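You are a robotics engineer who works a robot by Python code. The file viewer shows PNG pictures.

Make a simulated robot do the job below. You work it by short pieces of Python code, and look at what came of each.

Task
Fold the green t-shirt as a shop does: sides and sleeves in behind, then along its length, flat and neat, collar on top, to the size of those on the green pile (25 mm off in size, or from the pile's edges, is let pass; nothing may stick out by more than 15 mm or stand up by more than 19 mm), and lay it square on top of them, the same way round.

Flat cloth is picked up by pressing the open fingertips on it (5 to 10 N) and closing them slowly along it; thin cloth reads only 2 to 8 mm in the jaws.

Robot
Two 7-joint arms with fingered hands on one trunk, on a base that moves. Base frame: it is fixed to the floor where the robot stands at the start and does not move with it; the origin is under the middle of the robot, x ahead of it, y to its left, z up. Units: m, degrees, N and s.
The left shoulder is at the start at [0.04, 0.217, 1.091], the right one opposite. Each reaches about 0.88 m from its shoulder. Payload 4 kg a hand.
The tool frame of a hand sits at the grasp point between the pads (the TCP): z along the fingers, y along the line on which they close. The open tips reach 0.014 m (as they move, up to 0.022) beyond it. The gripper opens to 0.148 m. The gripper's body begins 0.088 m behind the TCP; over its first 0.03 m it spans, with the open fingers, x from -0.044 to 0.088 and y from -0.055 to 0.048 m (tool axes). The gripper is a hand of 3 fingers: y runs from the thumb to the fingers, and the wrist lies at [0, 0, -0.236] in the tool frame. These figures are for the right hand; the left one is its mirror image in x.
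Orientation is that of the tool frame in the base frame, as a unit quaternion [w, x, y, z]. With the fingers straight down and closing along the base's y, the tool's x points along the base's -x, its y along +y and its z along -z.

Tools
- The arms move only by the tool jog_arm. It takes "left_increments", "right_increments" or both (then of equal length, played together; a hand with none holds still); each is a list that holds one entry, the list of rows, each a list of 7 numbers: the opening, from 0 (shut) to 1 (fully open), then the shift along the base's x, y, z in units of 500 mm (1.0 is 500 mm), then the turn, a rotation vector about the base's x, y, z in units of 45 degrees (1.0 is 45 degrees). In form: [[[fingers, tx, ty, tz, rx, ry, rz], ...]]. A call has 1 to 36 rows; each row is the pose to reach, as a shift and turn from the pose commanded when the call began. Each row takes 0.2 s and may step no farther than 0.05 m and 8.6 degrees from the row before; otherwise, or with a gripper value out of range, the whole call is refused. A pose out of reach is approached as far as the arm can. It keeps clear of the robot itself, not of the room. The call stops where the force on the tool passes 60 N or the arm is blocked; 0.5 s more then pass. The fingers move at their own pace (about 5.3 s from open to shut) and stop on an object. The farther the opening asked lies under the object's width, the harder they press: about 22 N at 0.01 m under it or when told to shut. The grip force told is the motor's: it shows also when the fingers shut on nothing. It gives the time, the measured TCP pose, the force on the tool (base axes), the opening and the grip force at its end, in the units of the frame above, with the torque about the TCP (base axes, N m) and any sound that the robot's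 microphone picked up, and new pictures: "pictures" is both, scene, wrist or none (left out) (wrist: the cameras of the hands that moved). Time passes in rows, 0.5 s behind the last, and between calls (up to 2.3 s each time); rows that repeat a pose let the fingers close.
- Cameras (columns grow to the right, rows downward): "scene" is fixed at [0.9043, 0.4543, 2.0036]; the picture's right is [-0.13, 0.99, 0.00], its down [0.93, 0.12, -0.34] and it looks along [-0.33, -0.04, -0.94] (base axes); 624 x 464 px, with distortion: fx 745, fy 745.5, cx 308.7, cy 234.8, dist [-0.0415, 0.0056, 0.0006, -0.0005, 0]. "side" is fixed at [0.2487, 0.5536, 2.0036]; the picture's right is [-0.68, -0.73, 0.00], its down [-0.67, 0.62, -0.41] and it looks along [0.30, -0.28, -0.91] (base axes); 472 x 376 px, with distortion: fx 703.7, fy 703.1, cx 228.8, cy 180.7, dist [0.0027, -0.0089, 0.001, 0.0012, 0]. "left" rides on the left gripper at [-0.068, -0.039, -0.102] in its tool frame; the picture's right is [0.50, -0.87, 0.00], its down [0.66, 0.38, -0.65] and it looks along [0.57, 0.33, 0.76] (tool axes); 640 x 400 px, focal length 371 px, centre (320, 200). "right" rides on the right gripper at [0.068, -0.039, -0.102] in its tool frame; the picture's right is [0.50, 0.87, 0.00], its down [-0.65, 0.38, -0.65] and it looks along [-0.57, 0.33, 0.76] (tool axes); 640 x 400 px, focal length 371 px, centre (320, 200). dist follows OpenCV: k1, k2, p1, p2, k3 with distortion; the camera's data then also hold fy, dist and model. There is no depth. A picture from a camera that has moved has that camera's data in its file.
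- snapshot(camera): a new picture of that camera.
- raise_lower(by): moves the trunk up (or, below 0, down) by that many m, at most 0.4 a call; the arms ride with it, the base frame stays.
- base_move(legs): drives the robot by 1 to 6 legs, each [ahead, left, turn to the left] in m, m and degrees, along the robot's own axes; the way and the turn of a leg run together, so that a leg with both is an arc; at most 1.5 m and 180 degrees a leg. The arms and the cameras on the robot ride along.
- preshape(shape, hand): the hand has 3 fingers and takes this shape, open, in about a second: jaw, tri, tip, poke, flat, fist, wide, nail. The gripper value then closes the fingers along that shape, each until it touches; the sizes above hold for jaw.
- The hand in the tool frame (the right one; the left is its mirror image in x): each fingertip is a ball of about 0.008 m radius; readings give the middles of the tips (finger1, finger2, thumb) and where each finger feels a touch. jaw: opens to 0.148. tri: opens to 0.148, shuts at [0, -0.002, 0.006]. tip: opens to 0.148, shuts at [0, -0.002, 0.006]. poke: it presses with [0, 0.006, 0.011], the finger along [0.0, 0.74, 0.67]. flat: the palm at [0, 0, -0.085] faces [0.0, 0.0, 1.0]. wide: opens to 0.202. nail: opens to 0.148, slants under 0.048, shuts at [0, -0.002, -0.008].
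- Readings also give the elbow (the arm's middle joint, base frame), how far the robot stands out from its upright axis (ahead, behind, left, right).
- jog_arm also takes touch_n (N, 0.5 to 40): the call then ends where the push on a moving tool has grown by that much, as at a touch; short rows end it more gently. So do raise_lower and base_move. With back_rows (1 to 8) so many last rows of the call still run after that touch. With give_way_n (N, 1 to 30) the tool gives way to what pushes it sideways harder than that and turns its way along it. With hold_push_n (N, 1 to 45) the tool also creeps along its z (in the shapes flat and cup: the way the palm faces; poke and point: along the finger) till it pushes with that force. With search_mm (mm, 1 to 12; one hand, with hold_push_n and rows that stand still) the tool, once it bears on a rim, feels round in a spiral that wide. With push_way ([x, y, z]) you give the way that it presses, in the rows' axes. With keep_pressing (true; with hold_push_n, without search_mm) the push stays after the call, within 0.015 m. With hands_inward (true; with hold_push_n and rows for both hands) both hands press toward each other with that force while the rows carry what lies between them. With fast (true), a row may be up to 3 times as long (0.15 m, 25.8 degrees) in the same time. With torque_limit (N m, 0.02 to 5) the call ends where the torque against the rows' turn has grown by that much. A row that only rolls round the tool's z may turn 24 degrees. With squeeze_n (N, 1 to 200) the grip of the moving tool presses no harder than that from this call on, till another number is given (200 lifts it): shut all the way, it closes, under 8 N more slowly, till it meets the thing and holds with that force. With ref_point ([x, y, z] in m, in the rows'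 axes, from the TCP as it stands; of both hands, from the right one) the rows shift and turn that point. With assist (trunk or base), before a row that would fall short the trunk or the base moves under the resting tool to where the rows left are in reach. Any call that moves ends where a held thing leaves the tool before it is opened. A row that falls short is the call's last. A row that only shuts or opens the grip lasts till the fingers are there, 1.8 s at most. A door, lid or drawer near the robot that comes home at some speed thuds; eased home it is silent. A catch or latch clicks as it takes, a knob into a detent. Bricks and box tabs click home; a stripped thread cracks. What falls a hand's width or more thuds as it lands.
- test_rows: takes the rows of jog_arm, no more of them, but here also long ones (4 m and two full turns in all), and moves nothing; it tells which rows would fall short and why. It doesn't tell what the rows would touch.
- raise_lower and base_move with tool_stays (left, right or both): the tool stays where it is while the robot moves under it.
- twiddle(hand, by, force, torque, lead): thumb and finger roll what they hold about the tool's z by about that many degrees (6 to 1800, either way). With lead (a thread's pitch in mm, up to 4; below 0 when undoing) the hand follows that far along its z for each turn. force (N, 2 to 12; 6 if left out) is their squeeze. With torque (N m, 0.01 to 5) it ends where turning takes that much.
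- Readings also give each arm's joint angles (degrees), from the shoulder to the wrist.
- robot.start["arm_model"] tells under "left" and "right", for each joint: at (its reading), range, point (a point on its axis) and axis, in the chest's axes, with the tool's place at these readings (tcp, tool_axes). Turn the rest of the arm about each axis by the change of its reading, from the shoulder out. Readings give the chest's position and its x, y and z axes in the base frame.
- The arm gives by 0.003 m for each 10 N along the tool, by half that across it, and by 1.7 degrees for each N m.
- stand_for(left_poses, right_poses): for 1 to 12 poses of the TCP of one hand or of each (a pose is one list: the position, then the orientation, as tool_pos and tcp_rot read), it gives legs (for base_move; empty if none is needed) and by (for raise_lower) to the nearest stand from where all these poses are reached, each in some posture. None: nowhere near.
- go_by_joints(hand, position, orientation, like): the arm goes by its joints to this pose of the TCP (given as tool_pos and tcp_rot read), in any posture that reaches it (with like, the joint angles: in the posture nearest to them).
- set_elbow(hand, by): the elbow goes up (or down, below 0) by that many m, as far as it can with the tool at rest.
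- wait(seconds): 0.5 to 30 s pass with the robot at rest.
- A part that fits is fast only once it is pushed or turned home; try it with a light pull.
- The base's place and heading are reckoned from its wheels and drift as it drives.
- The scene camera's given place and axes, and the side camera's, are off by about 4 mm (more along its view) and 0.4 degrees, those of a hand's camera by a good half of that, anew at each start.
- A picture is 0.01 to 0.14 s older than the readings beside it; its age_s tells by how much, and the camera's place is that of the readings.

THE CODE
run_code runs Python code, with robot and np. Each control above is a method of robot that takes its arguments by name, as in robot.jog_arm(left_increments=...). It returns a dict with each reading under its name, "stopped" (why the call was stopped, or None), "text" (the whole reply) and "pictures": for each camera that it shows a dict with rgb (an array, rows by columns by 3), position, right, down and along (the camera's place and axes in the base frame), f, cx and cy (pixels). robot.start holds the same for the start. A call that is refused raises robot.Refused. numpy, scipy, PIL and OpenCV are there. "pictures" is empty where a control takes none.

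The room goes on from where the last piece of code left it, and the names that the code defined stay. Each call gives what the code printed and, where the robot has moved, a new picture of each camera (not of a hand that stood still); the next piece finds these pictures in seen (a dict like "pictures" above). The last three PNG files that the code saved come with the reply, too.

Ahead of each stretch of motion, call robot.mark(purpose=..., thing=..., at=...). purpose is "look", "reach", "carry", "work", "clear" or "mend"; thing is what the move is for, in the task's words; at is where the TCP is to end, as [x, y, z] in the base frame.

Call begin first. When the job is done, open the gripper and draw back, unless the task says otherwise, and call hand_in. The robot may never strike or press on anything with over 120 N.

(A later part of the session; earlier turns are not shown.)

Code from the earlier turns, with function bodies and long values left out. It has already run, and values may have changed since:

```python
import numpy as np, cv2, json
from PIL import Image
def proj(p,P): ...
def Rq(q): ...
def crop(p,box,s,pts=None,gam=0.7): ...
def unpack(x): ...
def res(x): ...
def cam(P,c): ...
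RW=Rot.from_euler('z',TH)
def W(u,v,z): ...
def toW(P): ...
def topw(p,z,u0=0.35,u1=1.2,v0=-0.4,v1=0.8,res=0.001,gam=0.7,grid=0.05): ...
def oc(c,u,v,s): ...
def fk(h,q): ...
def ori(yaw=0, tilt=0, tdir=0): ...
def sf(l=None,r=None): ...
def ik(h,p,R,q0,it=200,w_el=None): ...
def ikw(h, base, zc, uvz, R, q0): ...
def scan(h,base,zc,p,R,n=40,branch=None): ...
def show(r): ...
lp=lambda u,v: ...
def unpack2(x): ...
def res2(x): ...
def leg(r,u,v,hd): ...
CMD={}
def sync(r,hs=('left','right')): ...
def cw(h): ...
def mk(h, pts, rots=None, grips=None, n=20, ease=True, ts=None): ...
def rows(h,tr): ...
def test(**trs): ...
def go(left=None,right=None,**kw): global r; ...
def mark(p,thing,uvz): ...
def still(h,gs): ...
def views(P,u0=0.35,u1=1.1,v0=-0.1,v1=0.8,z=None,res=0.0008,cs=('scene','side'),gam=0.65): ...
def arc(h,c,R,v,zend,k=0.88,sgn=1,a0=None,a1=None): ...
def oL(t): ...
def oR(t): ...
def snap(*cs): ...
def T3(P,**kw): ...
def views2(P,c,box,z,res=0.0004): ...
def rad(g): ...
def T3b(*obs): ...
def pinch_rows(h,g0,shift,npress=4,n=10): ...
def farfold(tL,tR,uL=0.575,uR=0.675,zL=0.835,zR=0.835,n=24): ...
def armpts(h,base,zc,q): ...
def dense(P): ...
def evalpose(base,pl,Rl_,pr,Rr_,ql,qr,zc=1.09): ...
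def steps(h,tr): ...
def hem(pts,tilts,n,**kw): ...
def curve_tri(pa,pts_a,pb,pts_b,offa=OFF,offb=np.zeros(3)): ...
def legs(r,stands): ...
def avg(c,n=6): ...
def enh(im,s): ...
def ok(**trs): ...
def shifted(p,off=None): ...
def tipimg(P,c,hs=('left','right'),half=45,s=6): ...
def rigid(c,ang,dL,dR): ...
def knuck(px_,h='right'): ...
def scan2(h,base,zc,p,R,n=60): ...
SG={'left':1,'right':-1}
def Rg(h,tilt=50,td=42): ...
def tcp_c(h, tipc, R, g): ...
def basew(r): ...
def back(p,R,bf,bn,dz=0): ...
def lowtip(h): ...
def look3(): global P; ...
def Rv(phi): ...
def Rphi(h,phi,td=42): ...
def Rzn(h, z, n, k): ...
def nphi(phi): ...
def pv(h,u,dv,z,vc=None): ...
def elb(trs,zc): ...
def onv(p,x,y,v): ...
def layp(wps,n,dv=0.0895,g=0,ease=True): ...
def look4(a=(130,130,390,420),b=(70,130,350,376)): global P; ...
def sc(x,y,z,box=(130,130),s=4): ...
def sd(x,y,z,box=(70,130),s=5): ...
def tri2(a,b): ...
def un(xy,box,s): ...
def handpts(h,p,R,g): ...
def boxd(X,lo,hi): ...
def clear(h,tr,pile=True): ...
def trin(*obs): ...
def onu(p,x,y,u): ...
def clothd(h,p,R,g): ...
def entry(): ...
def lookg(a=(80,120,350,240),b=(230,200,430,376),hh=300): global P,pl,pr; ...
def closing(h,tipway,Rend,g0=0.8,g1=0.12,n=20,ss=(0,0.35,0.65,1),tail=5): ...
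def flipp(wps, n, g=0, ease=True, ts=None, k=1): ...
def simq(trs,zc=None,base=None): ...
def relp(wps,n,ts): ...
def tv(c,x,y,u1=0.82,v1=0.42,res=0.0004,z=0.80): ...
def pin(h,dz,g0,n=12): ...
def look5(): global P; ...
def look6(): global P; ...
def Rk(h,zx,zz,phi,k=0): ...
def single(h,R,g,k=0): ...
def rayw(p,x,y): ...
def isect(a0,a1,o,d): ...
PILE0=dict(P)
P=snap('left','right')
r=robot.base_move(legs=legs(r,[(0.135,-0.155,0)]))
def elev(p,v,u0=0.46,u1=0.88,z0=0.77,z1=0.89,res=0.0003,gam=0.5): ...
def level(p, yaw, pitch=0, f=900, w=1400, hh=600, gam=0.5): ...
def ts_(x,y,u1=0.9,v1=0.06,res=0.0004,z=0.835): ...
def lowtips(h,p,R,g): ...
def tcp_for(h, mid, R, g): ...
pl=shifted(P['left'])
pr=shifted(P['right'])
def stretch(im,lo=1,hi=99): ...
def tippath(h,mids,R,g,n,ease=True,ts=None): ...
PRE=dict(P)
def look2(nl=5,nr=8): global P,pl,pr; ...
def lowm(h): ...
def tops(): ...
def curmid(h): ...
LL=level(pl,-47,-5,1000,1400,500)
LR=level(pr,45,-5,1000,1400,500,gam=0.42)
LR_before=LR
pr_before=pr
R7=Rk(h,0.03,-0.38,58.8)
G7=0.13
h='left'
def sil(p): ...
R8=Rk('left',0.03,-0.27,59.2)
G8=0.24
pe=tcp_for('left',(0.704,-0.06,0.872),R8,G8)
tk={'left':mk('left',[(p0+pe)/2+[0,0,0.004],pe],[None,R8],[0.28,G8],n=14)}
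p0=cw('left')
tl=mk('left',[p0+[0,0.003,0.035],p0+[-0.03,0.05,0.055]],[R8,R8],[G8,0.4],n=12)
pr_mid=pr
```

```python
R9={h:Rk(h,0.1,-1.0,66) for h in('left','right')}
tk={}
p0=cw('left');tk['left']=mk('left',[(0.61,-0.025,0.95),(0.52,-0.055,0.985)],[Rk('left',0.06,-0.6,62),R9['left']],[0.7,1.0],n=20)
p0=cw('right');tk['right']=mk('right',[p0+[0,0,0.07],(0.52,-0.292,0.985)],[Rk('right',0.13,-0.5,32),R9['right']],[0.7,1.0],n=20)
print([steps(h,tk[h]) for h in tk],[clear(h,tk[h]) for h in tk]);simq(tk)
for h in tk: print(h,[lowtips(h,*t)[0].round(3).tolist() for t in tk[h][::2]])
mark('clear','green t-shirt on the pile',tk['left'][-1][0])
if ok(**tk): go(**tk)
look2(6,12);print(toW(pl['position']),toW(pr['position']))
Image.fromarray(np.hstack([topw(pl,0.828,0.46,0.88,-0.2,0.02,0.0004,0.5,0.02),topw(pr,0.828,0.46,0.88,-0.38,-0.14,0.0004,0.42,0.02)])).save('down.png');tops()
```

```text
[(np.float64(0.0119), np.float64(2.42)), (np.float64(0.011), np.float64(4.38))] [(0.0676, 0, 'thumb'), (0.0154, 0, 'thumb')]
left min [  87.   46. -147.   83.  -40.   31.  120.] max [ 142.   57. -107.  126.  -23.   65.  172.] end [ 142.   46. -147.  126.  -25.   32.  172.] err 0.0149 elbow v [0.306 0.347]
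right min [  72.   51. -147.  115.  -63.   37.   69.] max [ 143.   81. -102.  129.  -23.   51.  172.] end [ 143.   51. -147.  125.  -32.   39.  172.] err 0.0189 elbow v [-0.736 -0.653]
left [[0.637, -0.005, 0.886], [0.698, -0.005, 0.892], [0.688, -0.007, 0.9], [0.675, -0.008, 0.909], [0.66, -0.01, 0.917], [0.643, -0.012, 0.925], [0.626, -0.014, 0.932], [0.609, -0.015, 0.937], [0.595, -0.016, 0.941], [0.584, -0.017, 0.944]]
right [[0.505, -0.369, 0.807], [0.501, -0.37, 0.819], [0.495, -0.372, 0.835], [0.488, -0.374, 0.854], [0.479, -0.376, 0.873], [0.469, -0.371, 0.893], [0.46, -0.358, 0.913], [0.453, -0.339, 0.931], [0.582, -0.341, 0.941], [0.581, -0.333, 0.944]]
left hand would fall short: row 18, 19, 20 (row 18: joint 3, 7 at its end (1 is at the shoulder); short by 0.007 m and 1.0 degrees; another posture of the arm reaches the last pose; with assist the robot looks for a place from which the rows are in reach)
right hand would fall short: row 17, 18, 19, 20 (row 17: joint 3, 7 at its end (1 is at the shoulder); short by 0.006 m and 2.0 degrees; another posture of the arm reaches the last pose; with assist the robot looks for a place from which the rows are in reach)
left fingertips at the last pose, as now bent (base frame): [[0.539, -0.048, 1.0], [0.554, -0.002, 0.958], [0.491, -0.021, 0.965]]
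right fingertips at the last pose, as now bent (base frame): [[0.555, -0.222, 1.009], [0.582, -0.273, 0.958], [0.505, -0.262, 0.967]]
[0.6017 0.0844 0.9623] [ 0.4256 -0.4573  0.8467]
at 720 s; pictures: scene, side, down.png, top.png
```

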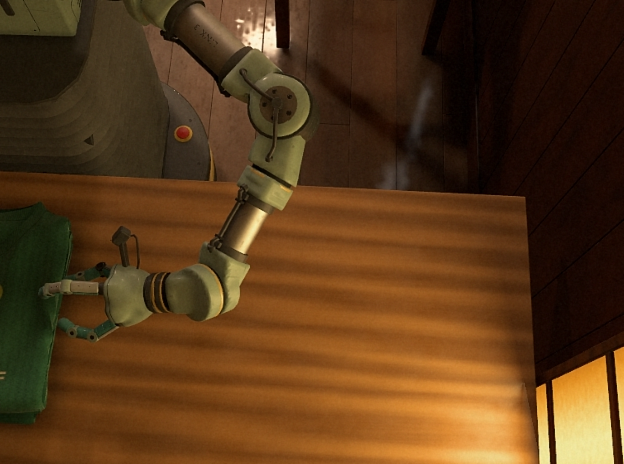

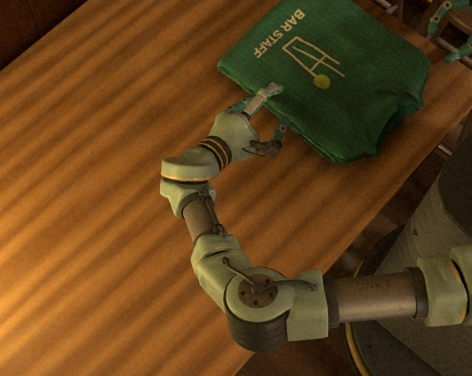

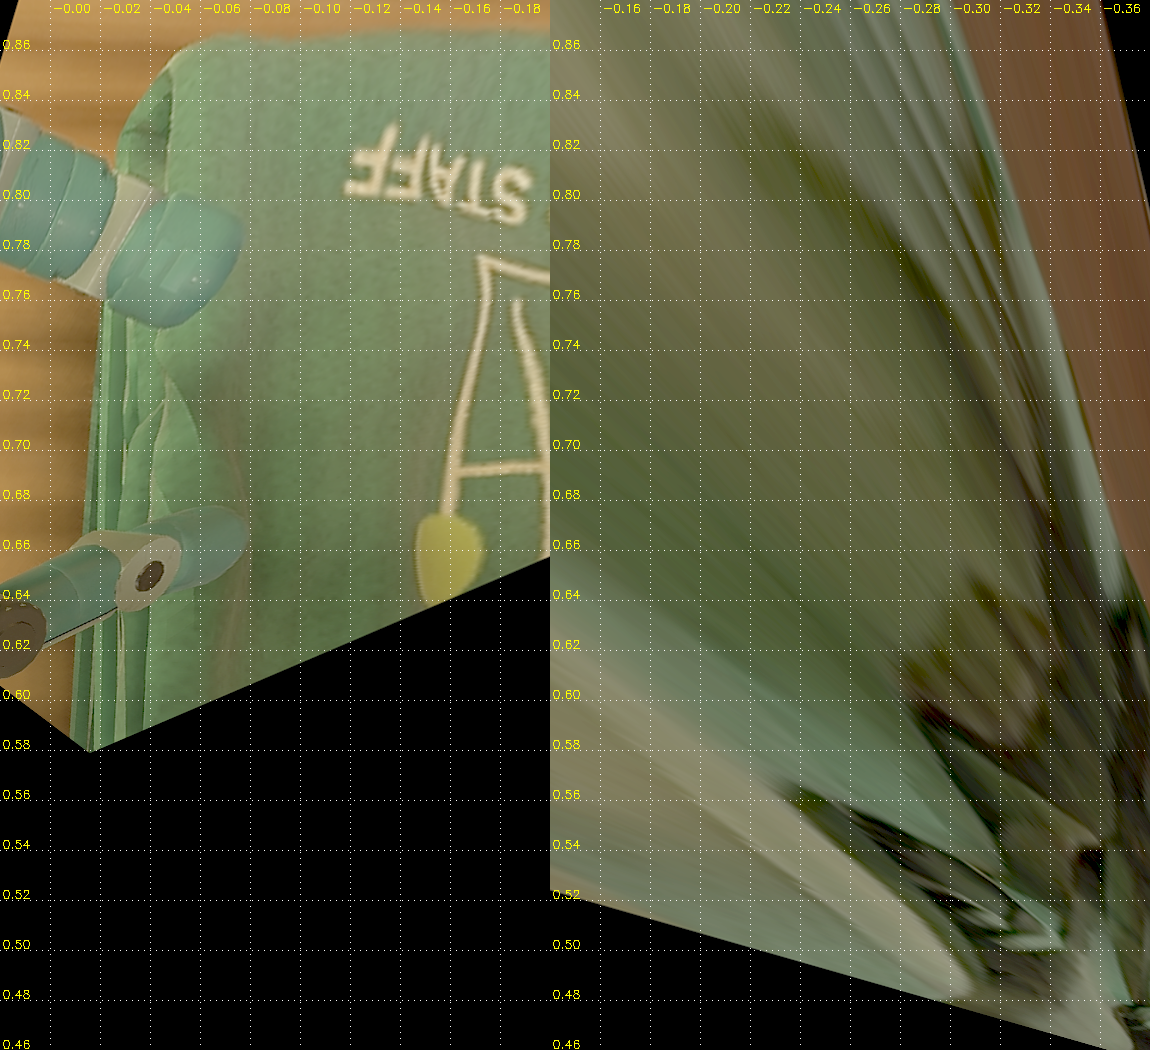

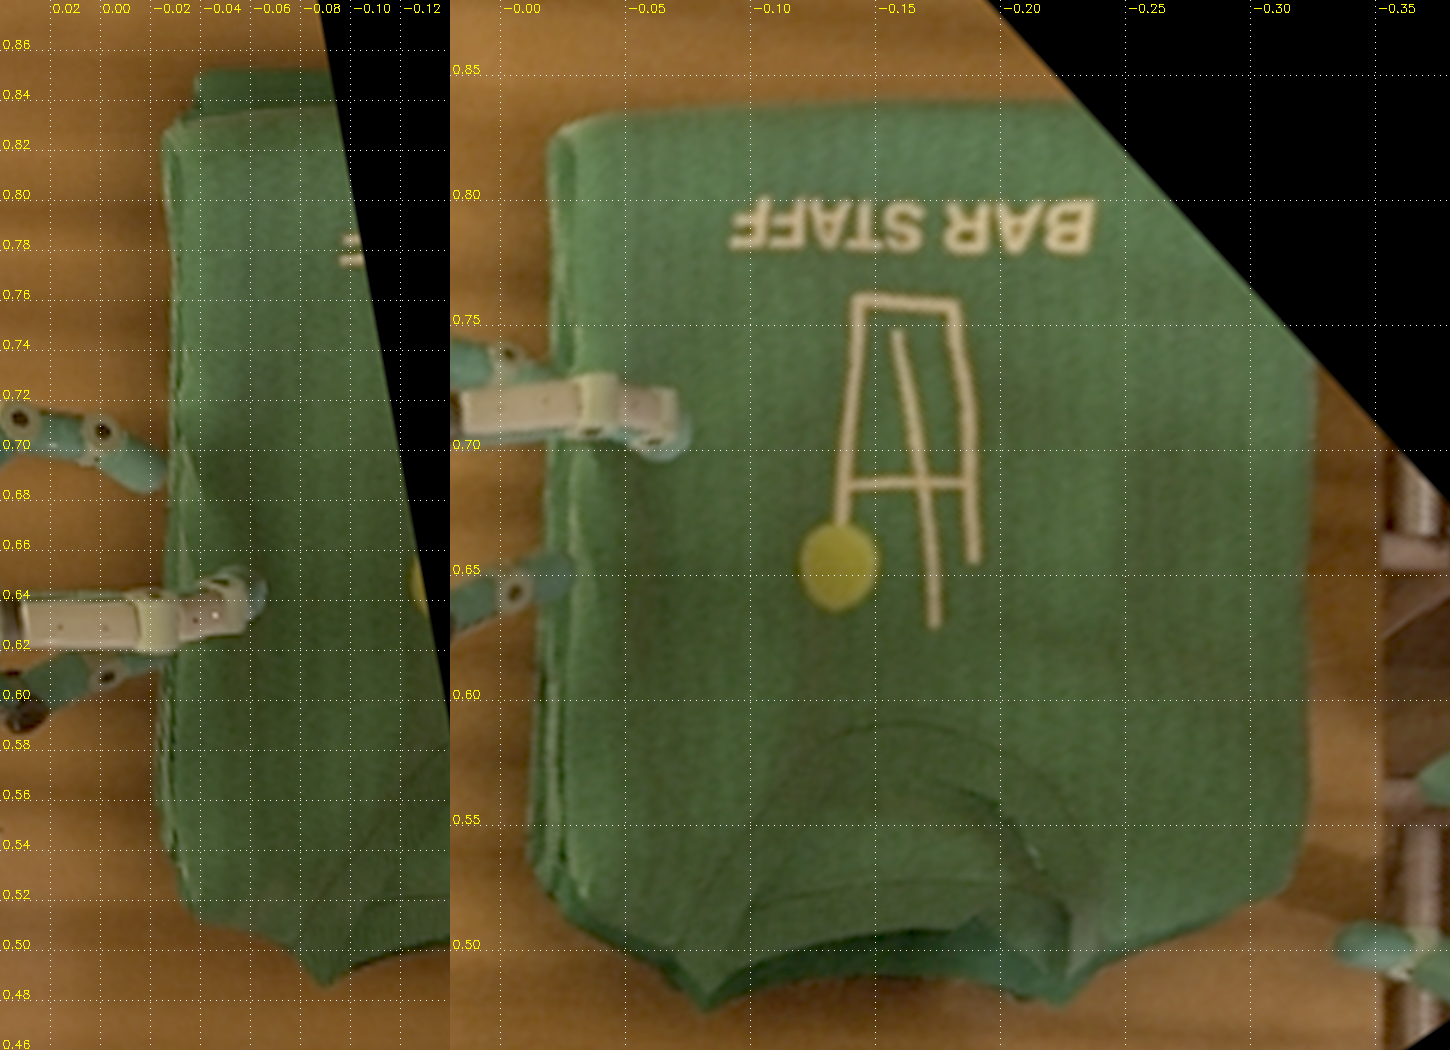

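```python
def simcam(h,p,R):
    pc=P[h];Rt=Rq(r[h+'_tcp_rot']);t=np.array(r[h+'_tool_pos']);M=R*Rt.inv()
    return dict(position=W(*p)+M.apply(np.array(pc['position'])-t),right=M.apply(pc['right']),down=M.apply(pc['down']),along=M.apply(pc['along']),f=pc['f'],cx=pc['cx'],cy=pc['cy'])
for h,ve in(('right',-0.323),('left',-0.028)):
    for (u,z,phi,zx,zz) in[(0.56,0.96,45,0.1,-0.8),(0.56,0.96,35,0.3,-0.9),(0.54,0.96,45,0.4,-0.9),(0.58,0.96,50,0.2,-0.9),(0.55,0.96,30,0.1,-1.0)]:
        R=Rk(h,zx,zz,phi);c=simcam(h,np.array([u,0,z]),R);v=ve-toW(c['position'])[1]+SG[h]*0.005
        c=simcam(h,np.array([u,v,z]),R)
        q,e,el=ikw(h,basew(r),1.077,np.array([u,v,z]),R,np.array(r[h+'_joint angles']))
        print(h,(u,z,phi,zx,zz),'v',round(v,3),toW(c['position']).round(3),proj(c,RW.apply([[x,ve,0.83] for x in(0.53,0.6,0.68,0.75,0.83)])).round().astype(int).tolist(),q.round(),round(e,4))
```

```text
right (0.56, 0.96, 45, 0.1, -0.8) v -0.273 [ 0.48  -0.328  1.044] [[30, 166], [138, 250], [216, 310], [263, 347], [303, 378]] [ 119.   58. -123.  122.  -53.   38.  171.] 0.0
right (0.56, 0.96, 35, 0.3, -0.9) v -0.283 [ 0.465 -0.328  1.034] [[27, 111], [135, 199], [208, 259], [250, 293], [283, 320]] [ 136.   53. -144.  129.  -49.   21.  172.] 0.0
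right (0.54, 0.96, 45, 0.4, -0.9) v -0.295 [ 0.444 -0.328  1.038] [[96, 151], [192, 211], [259, 253], [300, 278], [333, 299]] [ 138.   57. -147.  130.  -44.   21.  172.] 0.0257
right (0.58, 0.96, 50, 0.2, -0.9) v -0.287 [ 0.497 -0.328  1.05 ] [[36, 128], [154, 209], [239, 267], [291, 302], [334, 331]] [ 130.   53. -137.  121.  -44.   32.  172.] 0.0
right (0.55, 0.96, 30, 0.1, -1.0) v -0.272 [ 0.466 -0.328  1.039] [[37, 113], [123, 215], [184, 287], [220, 329], [251, 365]] [ 121.   56. -121.  124.  -64.   43.  170.] 0.0
left (0.56, 0.96, 45, 0.1, -0.8) v -0.079 [ 0.479 -0.023  1.046] [[609, 166], [502, 249], [425, 309], [377, 346], [338, 376]] [ 124.   50. -131.  123.  -42.   29.  168.] 0.0
left (0.56, 0.96, 35, 0.3, -0.9) v -0.069 [ 0.464 -0.023  1.035] [[612, 111], [505, 198], [432, 258], [391, 292], [357, 319]] [ 136.   46. -145.  130.  -42.   13.  172.] 0.0
left (0.54, 0.96, 45, 0.4, -0.9) v -0.057 [ 0.443 -0.023  1.04 ] [[543, 151], [448, 210], [381, 252], [341, 277], [307, 298]] [ 137.   50. -147.  132.  -37.   13.  172.] 0.0251
left (0.58, 0.96, 50, 0.2, -0.9) v -0.064 [ 0.497 -0.023  1.051] [[603, 128], [486, 208], [401, 266], [350, 301], [307, 330]] [ 131.   47. -139.  122.  -38.   25.  172.] 0.0
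left (0.55, 0.96, 30, 0.1, -1.0) v -0.08 [ 0.465 -0.023  1.04 ] [[603, 113], [517, 213], [456, 285], [420, 328], [390, 363]] [ 128.   47. -132.  125.  -51.   31.  167.] 0.0
at 720 s; pictures: none, as the robot has not moved
```

```python
for (u,z,phi,zx,zz) in[(0.585,0.965,40,0.1,-0.75),(0.6,0.96,36,0.1,-0.7),(0.61,0.955,32,0.08,-0.65)]:
    R9={h:Rk(h,zx,zz,phi) for h in('left','right')};tk={}
    vs={h:ve-toW(simcam(h,np.array([u,0,z]),R9[h])['position'])[1]+SG[h]*0.008 for h,ve in(('right',-0.323),('left',-0.028))}
    tk['left']=mk('left',[(0.64,-0.03,0.94),(u,vs['left'],z)],[Rk('left',0.06,-0.5,50),R9['left']],[0.7,1.0],n=20)
    p0=cw('right');tk['right']=mk('right',[p0+[0.015,0,0.075],(u,vs['right'],z)],[Rk('right',0.13,-0.45,22),R9['right']],[0.7,1.0],n=20)
    if ok(**tk):
        print((u,z,phi),vs,[clear(h,tk[h]) for h in tk]);simq(tk)
        for h in tk: print(h,[lowtips(h,*t)[0].round(3).tolist() for t in tk[h][::2]])
        low=min(lowtips(h,*t)[0][2] for h in tk for t in tk[h] if -0.345<lowtips(h,*t)[0][1]<-0.005);print('lowest over the shirt',low)
        if low>0.875:
            mark('clear','green t-shirt on the pile',tk['left'][-1][0]);go(**tk)
        break
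look2(6,12);print(toW(pl['position']),toW(pr['position']))
Image.fromarray(np.hstack([topw(pl,0.828,0.46,0.88,-0.2,0.02,0.0004,0.5,0.02),topw(pr,0.828,0.46,0.88,-0.38,-0.14,0.0004,0.42,0.02)])).save('down.png')
```

```text
(0.585, 0.965, 40) {'right': np.float64(-0.26959478610988746), 'left': np.float64(-0.08243708056390814)} [(0.0669, 0, 'thumb'), (0.0163, 0, 'thumb')]
left min [  87.   50. -125.   82.  -42.   33.  119.] max [ 119.   55. -107.  117.  -23.   65.  159.] end [ 119.   50. -125.  117.  -42.   33.  159.] err 0.0002 elbow v [0.319 0.338]
right min [  72.   58. -109.  115.  -58.   45.   69.] max [ 108.   80. -102.  120.  -23.   50.  166.] end [ 108.   58. -109.  117.  -58.   45.  166.] err 0.0002 elbow v [-0.734 -0.673]
left [[0.639, -0.005, 0.885], [0.63, -0.008, 0.89], [0.619, -0.012, 0.896], [0.605, -0.017, 0.901], [0.59, -0.023, 0.905], [0.575, -0.03, 0.909], [0.561, -0.038, 0.912], [0.547, -0.045, 0.914], [0.536, -0.052, 0.915], [0.528, -0.057, 0.915]]
right [[0.506, -0.369, 0.808], [0.505, -0.37, 0.823], [0.504, -0.373, 0.841], [0.504, -0.375, 0.86], [0.505, -0.378, 0.874], [0.507, -0.372, 0.886], [0.51, -0.356, 0.898], [0.515, -0.336, 0.906], [0.52, -0.315, 0.911], [0.524, -0.299, 0.914]]
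lowest over the shirt 0.8849169005561384
t 724.5 stopped None base [0.1543, -0.1585, 5.1] chest z 1.0762
  left W [ 0.5892 -0.0907  0.9586] F [0.0, -1.3, 1.9] w 0.1478 grip 0.0 q [ 121.   50. -127.  119.  -40.   32.  158.] elbow [0.41 0.31 1.19]
     tips [[-0.0705, 0.0413, 0.006], [0.0711, 0.0411, 0.0057], [-0.0001, -0.0819, 0.0061]] {}
  right W [ 0.5887 -0.2797  0.963 ] F [-1.6, -0.5, 0.0] w 0.1466 grip 0.1 q [ 109.   58. -109.  118.  -58.   44.  166.] elbow [ 0.39 -0.69  1.14]
     tips [[0.0707, 0.0412, 0.0059], [-0.0707, 0.0407, 0.0058], [-0.0001, -0.0821, 0.0067]] {}
[ 0.5018 -0.0183  1.0365] [ 0.5014 -0.3321  1.0394]
at 724 s; pictures: scene, right, left, side, down.png
```

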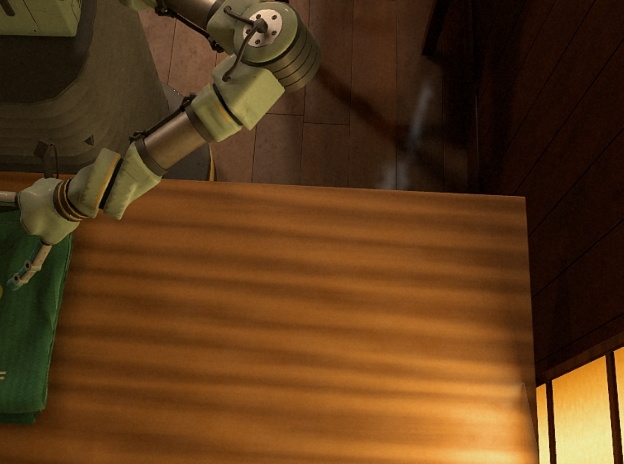

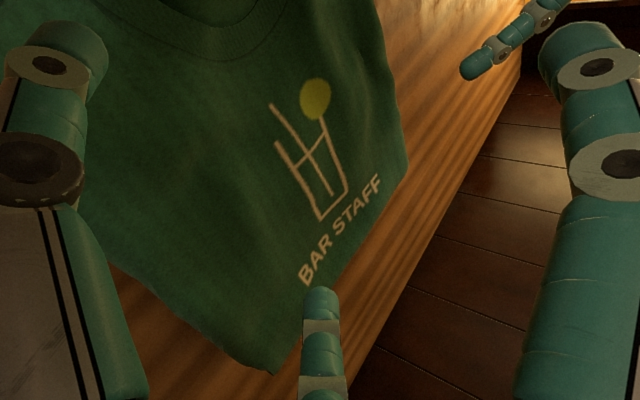

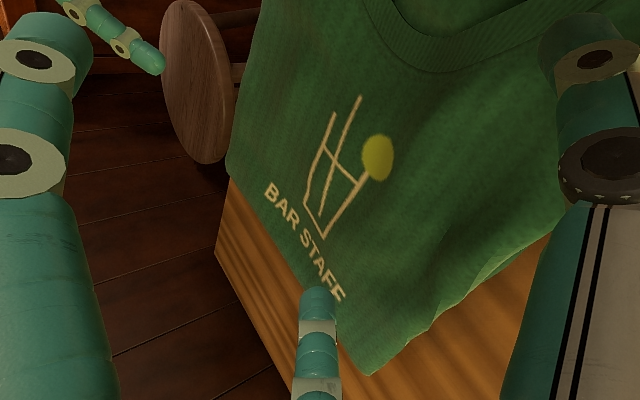

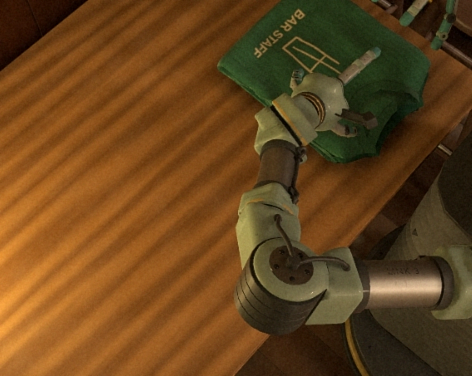

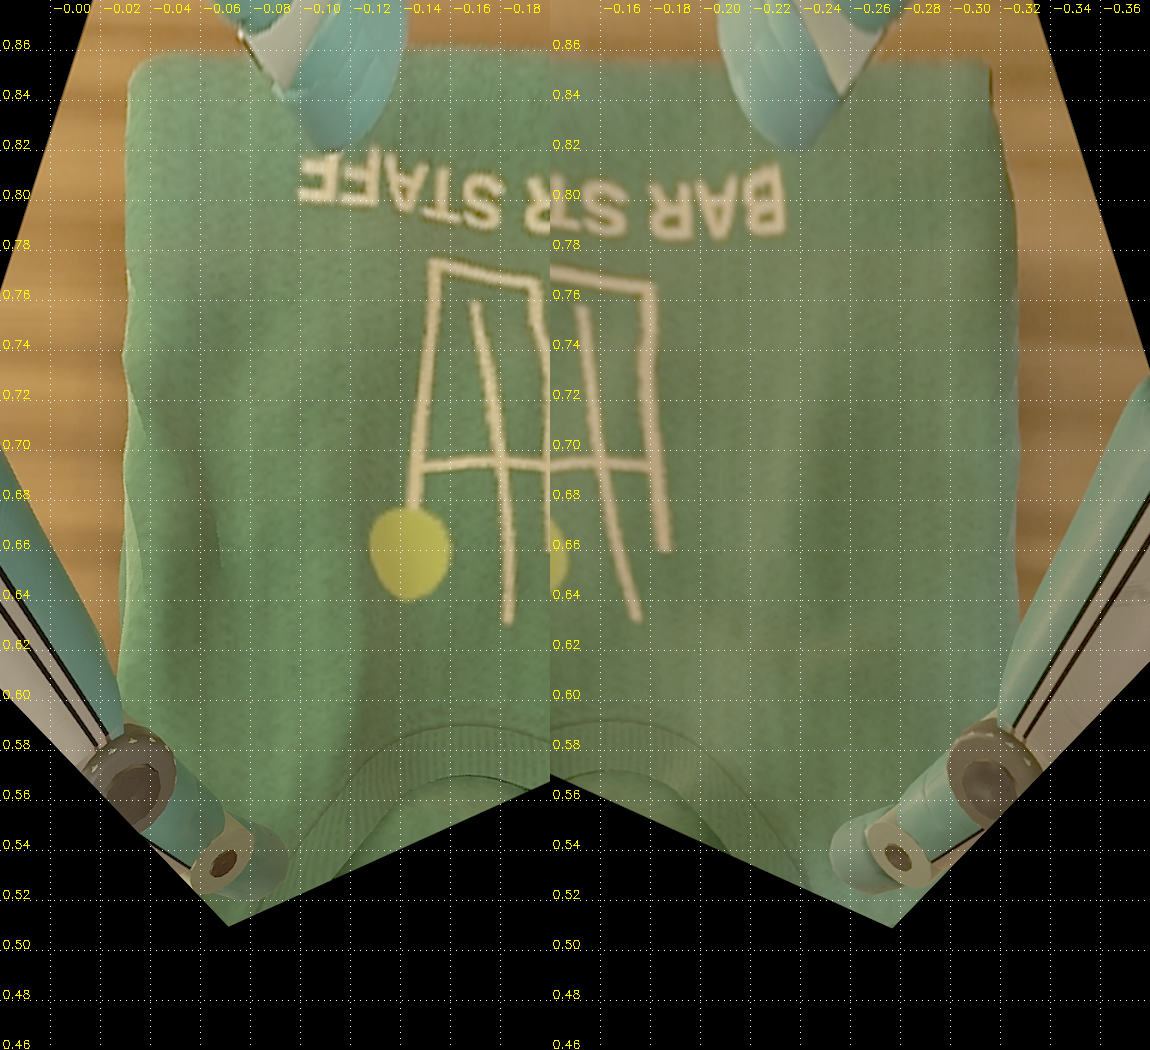

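```python
print(PILE0.keys())
A=topw(cam(PILE0,'side'),0.812,0.47,0.87,-0.07,0.0,0.0003,0.55,0.01)
B=topw(cam(PILE0,'side'),0.812,0.47,0.87,-0.34,-0.28,0.0003,0.55,0.01)
C=topw(cam(PILE0,'scene'),0.812,0.47,0.87,-0.07,0.0,0.0003,0.55,0.01)
Image.fromarray(np.hstack([C,A,B])).save('pile.png')
# colour edges (green against wood) along v
def edges(p,z,us,v0,v1):
    out=[]
    for u in us:
        vs=np.arange(v0,v1,0.0002);acc=0
        for du in np.linspace(-0.006,0.006,7):
            uv=proj(p,RW.apply(np.stack([np.full(len(vs),u+du),vs,np.full(len(vs),z)],1))).astype(np.float32)
            acc=acc+cv2.remap(p['rgb'],uv[:,0][None],uv[:,1][None],cv2.INTER_LINEAR)[0].astype(float)/7
        s=acc[:,0]-acc[:,1];a,b=s[:15].mean(),s[-15:].mean();i=np.argmin(np.abs(np.convolve(s,np.ones(5)/5,'same')[5:-5]-(a+b)/2))+5
        out.append(round(vs[i],4))
    return out
us=[0.54,0.56,0.6,0.65,0.7,0.75]
print('pile right (side cam, z .812)',edges(cam(PILE0,'side'),0.812,us,-0.335,-0.29))
print('pile left (scene, z .812)',edges(cam(PILE0,'scene'),0.812,us+[0.8,0.82],-0.05,-0.01))
print('shirt right (hand)',edges(pr,0.828,[0.64,0.67,0.7,0.73,0.76,0.79,0.82],-0.337,-0.31),'left',edges(pl,0.828,[0.63,0.67,0.7,0.73,0.76,0.79,0.82],-0.045,-0.02))
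Image.fromarray(np.vstack([elev(LL,-0.033,0.48,0.88,0.775,0.83,0.0003),elev(LR_before,-0.311,0.48,0.88,0.775,0.83,0.0003,0.36),elev(PRE['left'] if False else shifted(PRE['left']),-0.036,0.48,0.88,0.775,0.83,0.0003),elev(shifted(PRE['right']),-0.314,0.48,0.88,0.775,0.83,0.0003,0.36)])).save('elev.png')
```

```text
dict_keys(['scene', 'side', 'right', 'left'])
pile right (side cam, z .812) [np.float64(-0.314), np.float64(-0.3152), np.float64(-0.3146), np.float64(-0.313), np.float64(-0.3098), np.float64(-0.3074)]
pile left (scene, z .812) [np.float64(-0.0304), np.float64(-0.0268), np.float64(-0.029), np.float64(-0.0314), np.float64(-0.0342), np.float64(-0.0352), np.float64(-0.0366), np.float64(-0.0362)]
shirt right (hand) [np.float64(-0.3184), np.float64(-0.326), np.float64(-0.3276), np.float64(-0.3266), np.float64(-0.3268), np.float64(-0.3262), np.float64(-0.321)] left [np.float64(-0.0278), np.float64(-0.0294), np.float64(-0.0296), np.float64(-0.0298), np.float64(-0.031), np.float64(-0.0298), np.float64(-0.0298)]
at 724 s; pictures: pile.png, elev.png
```

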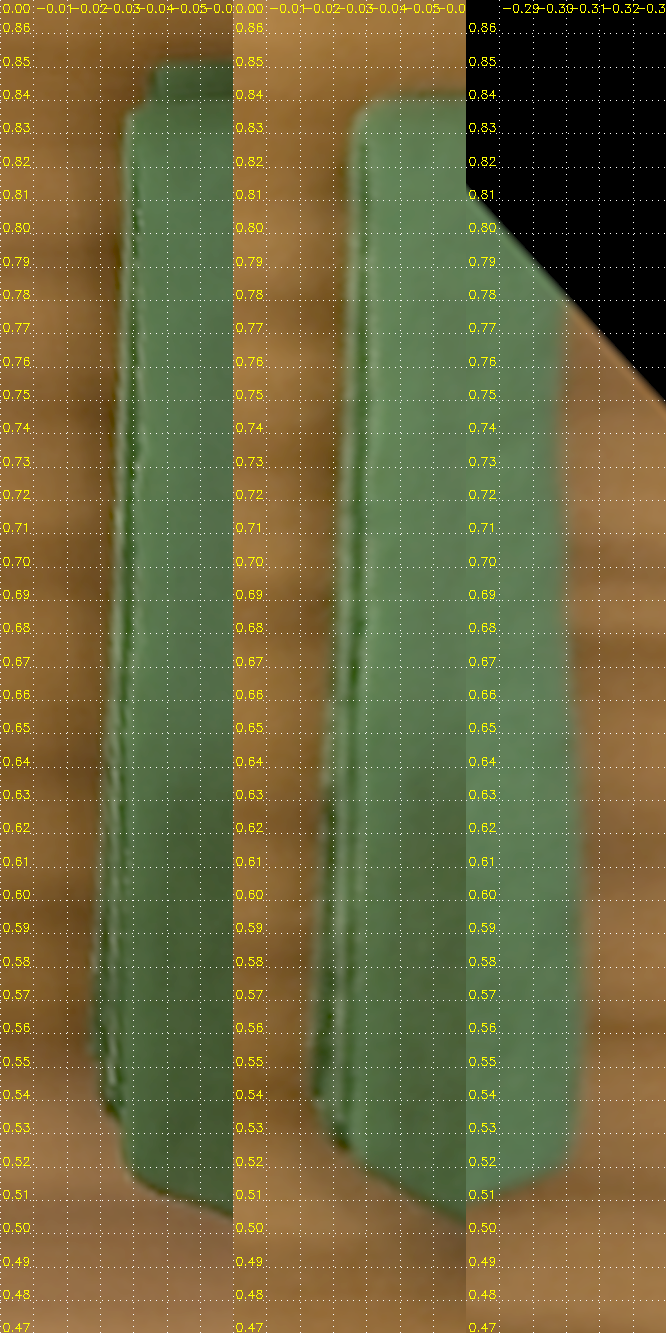

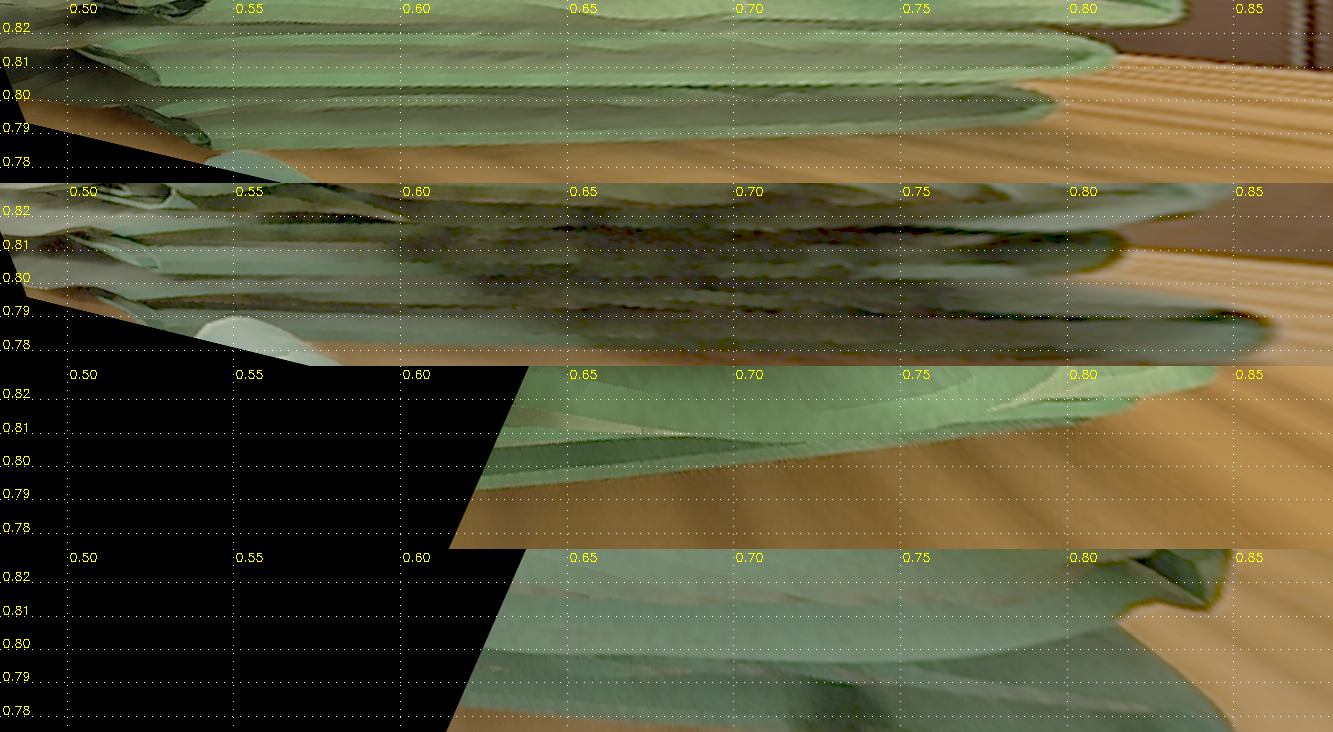

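```python
sync(r)
for h in('left','right'): CMD[h][2]=1.0
GA=0.62;RA={h:Rk(h,0.05,-0.09,60) for h in('left','right')}
V0={'left':-0.09,'right':-0.268}
tk={}
for h in RA:
    pe=tcp_for(h,(0.737,V0[h],0.868),RA[h],GA);p0=cw(h)
    tk[h]=mk(h,[(p0+pe)/2+[0,0,0.008],pe],[Rk(h,0.08,-0.38,50),RA[h]],[0.72,GA],n=16)
    print(h,[lowtips(h,*t)[0].round(3).tolist() for t in tk[h][::3]],lowtips(h,*tk[h][-1]).round(4).tolist())
print([steps(h,tk[h]) for h in tk],[clear(h,tk[h]) for h in tk]);simq(tk)
mark('work','narrow the green t-shirt to the pile',tk['left'][-1][0]+[0,-0.006,-0.028])
if ok(**tk):
    go(**tk)
    tk={h:tippath(h,[(0.737,V0[h],0.833)],RA[h],GA,11,ease=False) for h in RA}
    if ok(**tk): go(**tk,touch_n=7)
for h in tk: print(h,lowm(h))
look2(3,5);tops()
```

```text
left [[0.53, -0.059, 0.908], [0.559, -0.067, 0.904], [0.601, -0.077, 0.899], [0.64, -0.085, 0.888], [0.672, -0.09, 0.876], [0.69, -0.092, 0.868]] [[0.6904, -0.0923, 0.8679], [0.7836, -0.0877, 0.8681], [0.7372, -0.0972, 0.9485]]
right [[0.529, -0.293, 0.912], [0.559, -0.286, 0.908], [0.601, -0.277, 0.901], [0.64, -0.271, 0.89], [0.672, -0.268, 0.877], [0.69, -0.266, 0.868]] [[0.6904, -0.2657, 0.8679], [0.7836, -0.2703, 0.8681], [0.7372, -0.2608, 0.9485]]
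[(np.float64(0.0135), np.float64(2.88)), (np.float64(0.0137), np.float64(2.85))] [(0.0432, 15, 'thumb'), (0.0432, 15, 'thumb')]
left min [  76.   37. -125.   65.  -39.   33.  114.] max [118.  51. -95. 116. -19.  68. 156.] end [ 76.  37. -95.  65. -19.  68. 114.] err 0.0002 elbow v [0.249 0.321]
right min [  72.   40. -109.   63.  -56.   44.  117.] max [107.  58. -87. 116. -28.  74. 164.] end [ 72.  40. -87.  63. -28.  74. 117.] err 0.0002 elbow v [-0.674 -0.588]
t 728.3 stopped None base [0.1543, -0.1585, 5.1] chest z 1.0762
  left W [ 0.7406 -0.0964  0.8954] F [-1.1, -2.4, 1.0] w 0.0917 grip 0.1 q [ 77.  38. -96.  67. -19.  67. 115.] elbow [0.48 0.25 1.  ]
     tips [[-0.0476, 0.0273, 0.0057], [0.0456, 0.027, 0.0057], [0.0002, -0.0544, 0.0062]] {}
  right W [ 0.7414 -0.281   0.895 ] F [-2.5, -0.9, 1.1] w 0.0928 grip 0.1 q [ 72.  40. -86.  65. -28.  73. 118.] elbow [ 0.47 -0.6   0.99]
     tips [[0.0469, 0.0268, 0.0061], [-0.0469, 0.0266, 0.0059], [-0.0008, -0.0542, 0.0058]] {}
t 731.3 stopped stopped in row 11 (left hand): the force on the tool changed by as much as was asked; the commanded pose now lies on the row's line, as far along as the tool got base [0.1543, -0.1585, 5.1] chest z 1.0762
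  left W [ 0.7411 -0.0966  0.8664] F [0.1, -3.8, 6.3] w 0.0905 grip 0.0 q [ 74.  36. -95.  63. -19.  69. 111.] elbow [0.48 0.24 0.99]
     tips [[-0.0476, 0.0273, 0.0057], [0.0456, 0.027, 0.0057], [0.0001, -0.0533, 0.0059]] {}
  right W [ 0.7422 -0.2809  0.8661] F [-2.1, -1.3, 5.8] w 0.0917 grip 0.2 q [ 69.  38. -86.  61. -29.  75. 114.] elbow [ 0.47 -0.59  0.97]
     tips [[0.0469, 0.0268, 0.0061], [-0.0453, 0.0269, 0.0056], [-0.0008, -0.0542, 0.0058]] {}
left [[0.6909, -0.0924, 0.8389], [0.7831, -0.0882, 0.8403]]
right [[0.6915, -0.266, 0.8377], [0.7838, -0.2704, 0.8401]]
at 731 s; pictures: scene, right, left, side, top.png
```

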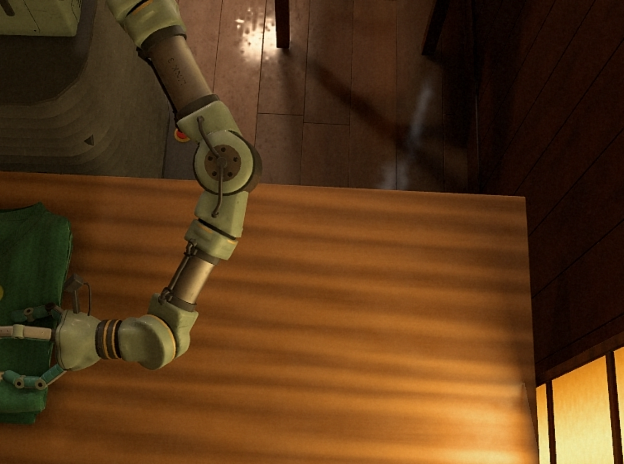

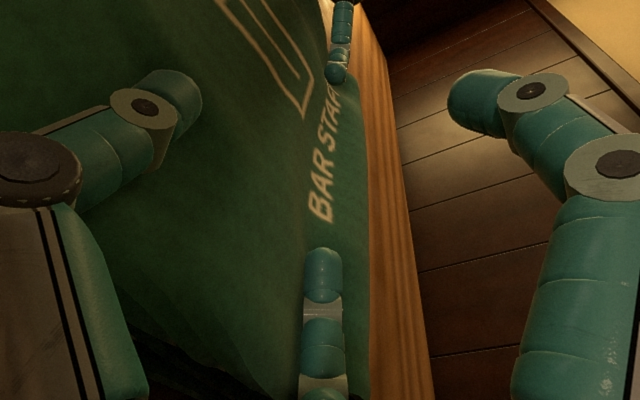

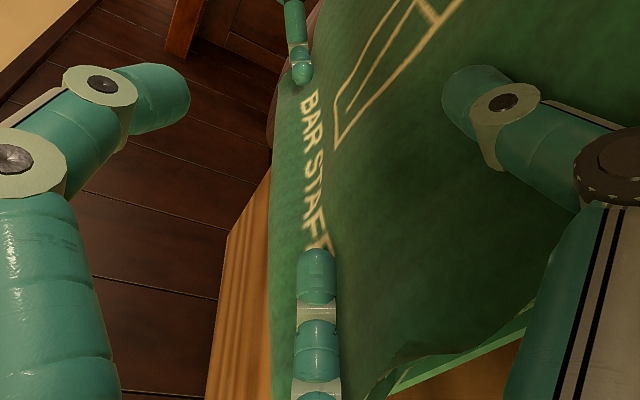

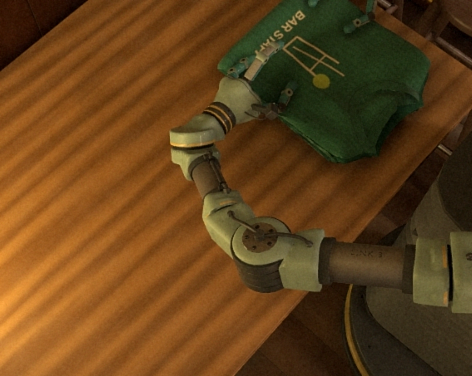

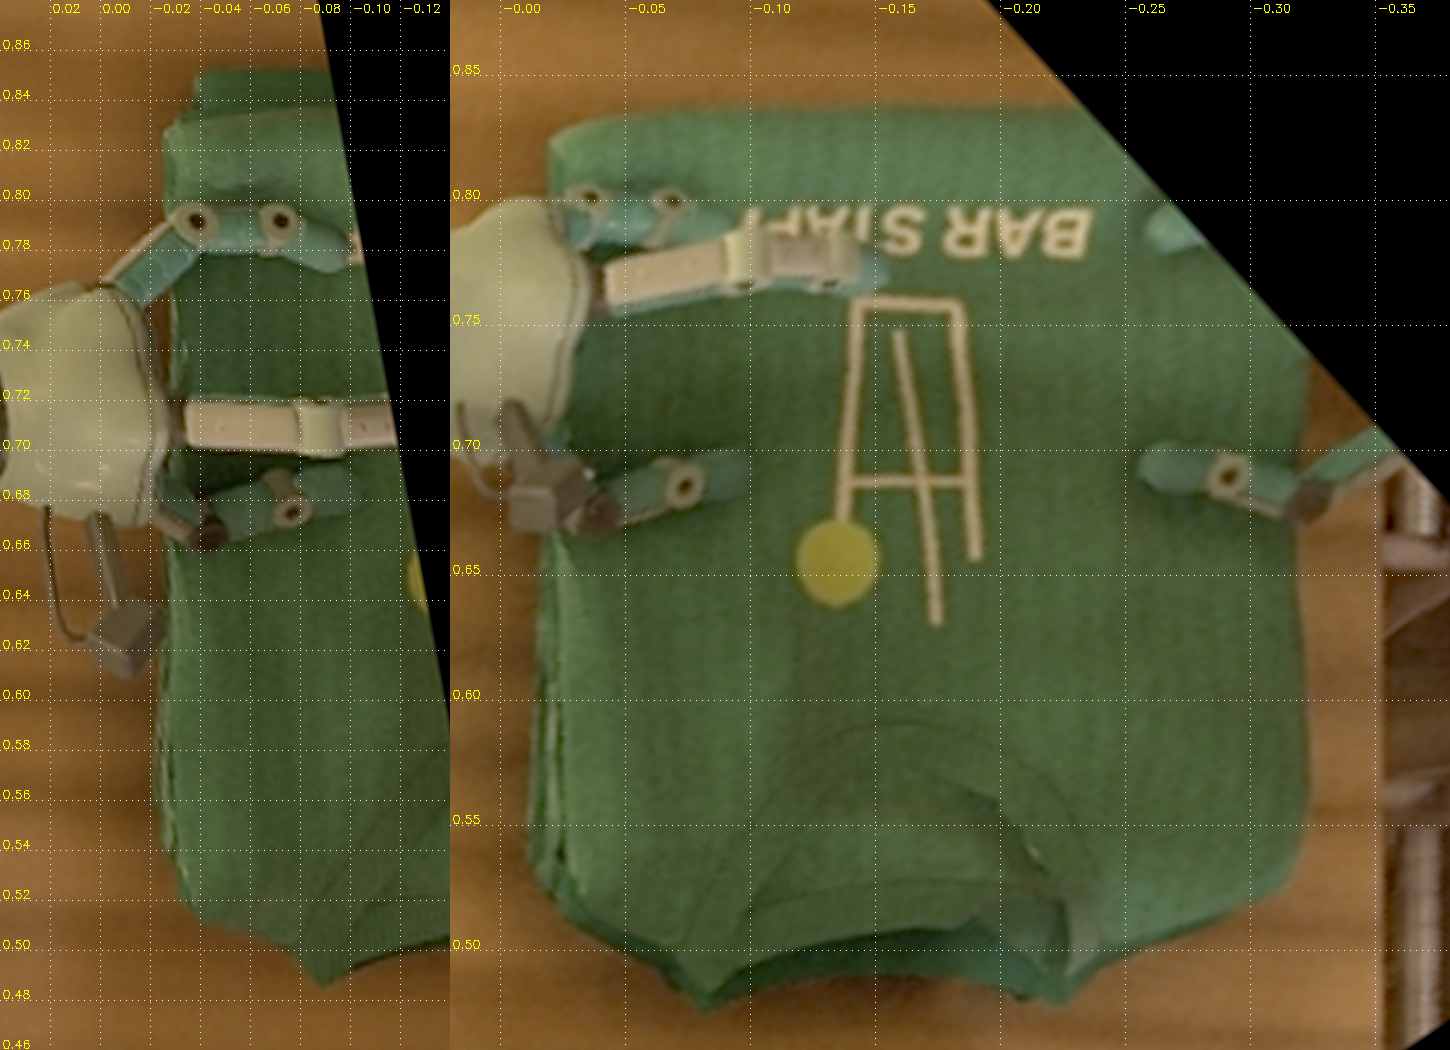

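```python
sync(r)
for h in('left','right'): CMD[h][2]=GA
DD={'left':-0.006,'right':0.015}
tk={h:mk(h,[cw(h)+[0,DD[h],0]],n=10) for h in DD}
if ok(**tk): go(**tk)
for h in tk: print(h,lowm(h))
look2(3,5);tops()
LL=level(pl,-55,-30,900,1400,700);LR=level(pr,55,-30,900,1400,700,gam=0.42)
Image.fromarray(np.vstack([LL['im'],LR['im']])).save('level.png')
```

```text
t 734.1 stopped None base [0.1543, -0.1585, 5.1] chest z 1.0762
  left W [ 0.7412 -0.1007  0.867 ] F [-0.8, -0.2, 5.7] w 0.0924 grip 0.0 q [ 74.  36. -95.  64. -19.  68. 112.] elbow [0.48 0.23 0.99]
     tips [[-0.0476, 0.0273, 0.0057], [0.0474, 0.0271, 0.0062], [0.0011, -0.0538, 0.006]] {}
  right W [ 0.7425 -0.2683  0.8665] F [-1.2, -5.6, 6.7] w 0.0924 grip 0.0 q [ 69.  38. -86.  62. -29.  72. 115.] elbow [ 0.47 -0.59  0.97]
     tips [[0.0469, 0.0268, 0.0061], [-0.0474, 0.027, 0.0063], [-0.0008, -0.0542, 0.0058]] {}
left [[0.6912, -0.0965, 0.8382], [0.7843, -0.0924, 0.8395]]
right [[0.6919, -0.2535, 0.8379], [0.7854, -0.2578, 0.8389]]
at 736 s; pictures: scene, right, left, side, top.png, level.png
```

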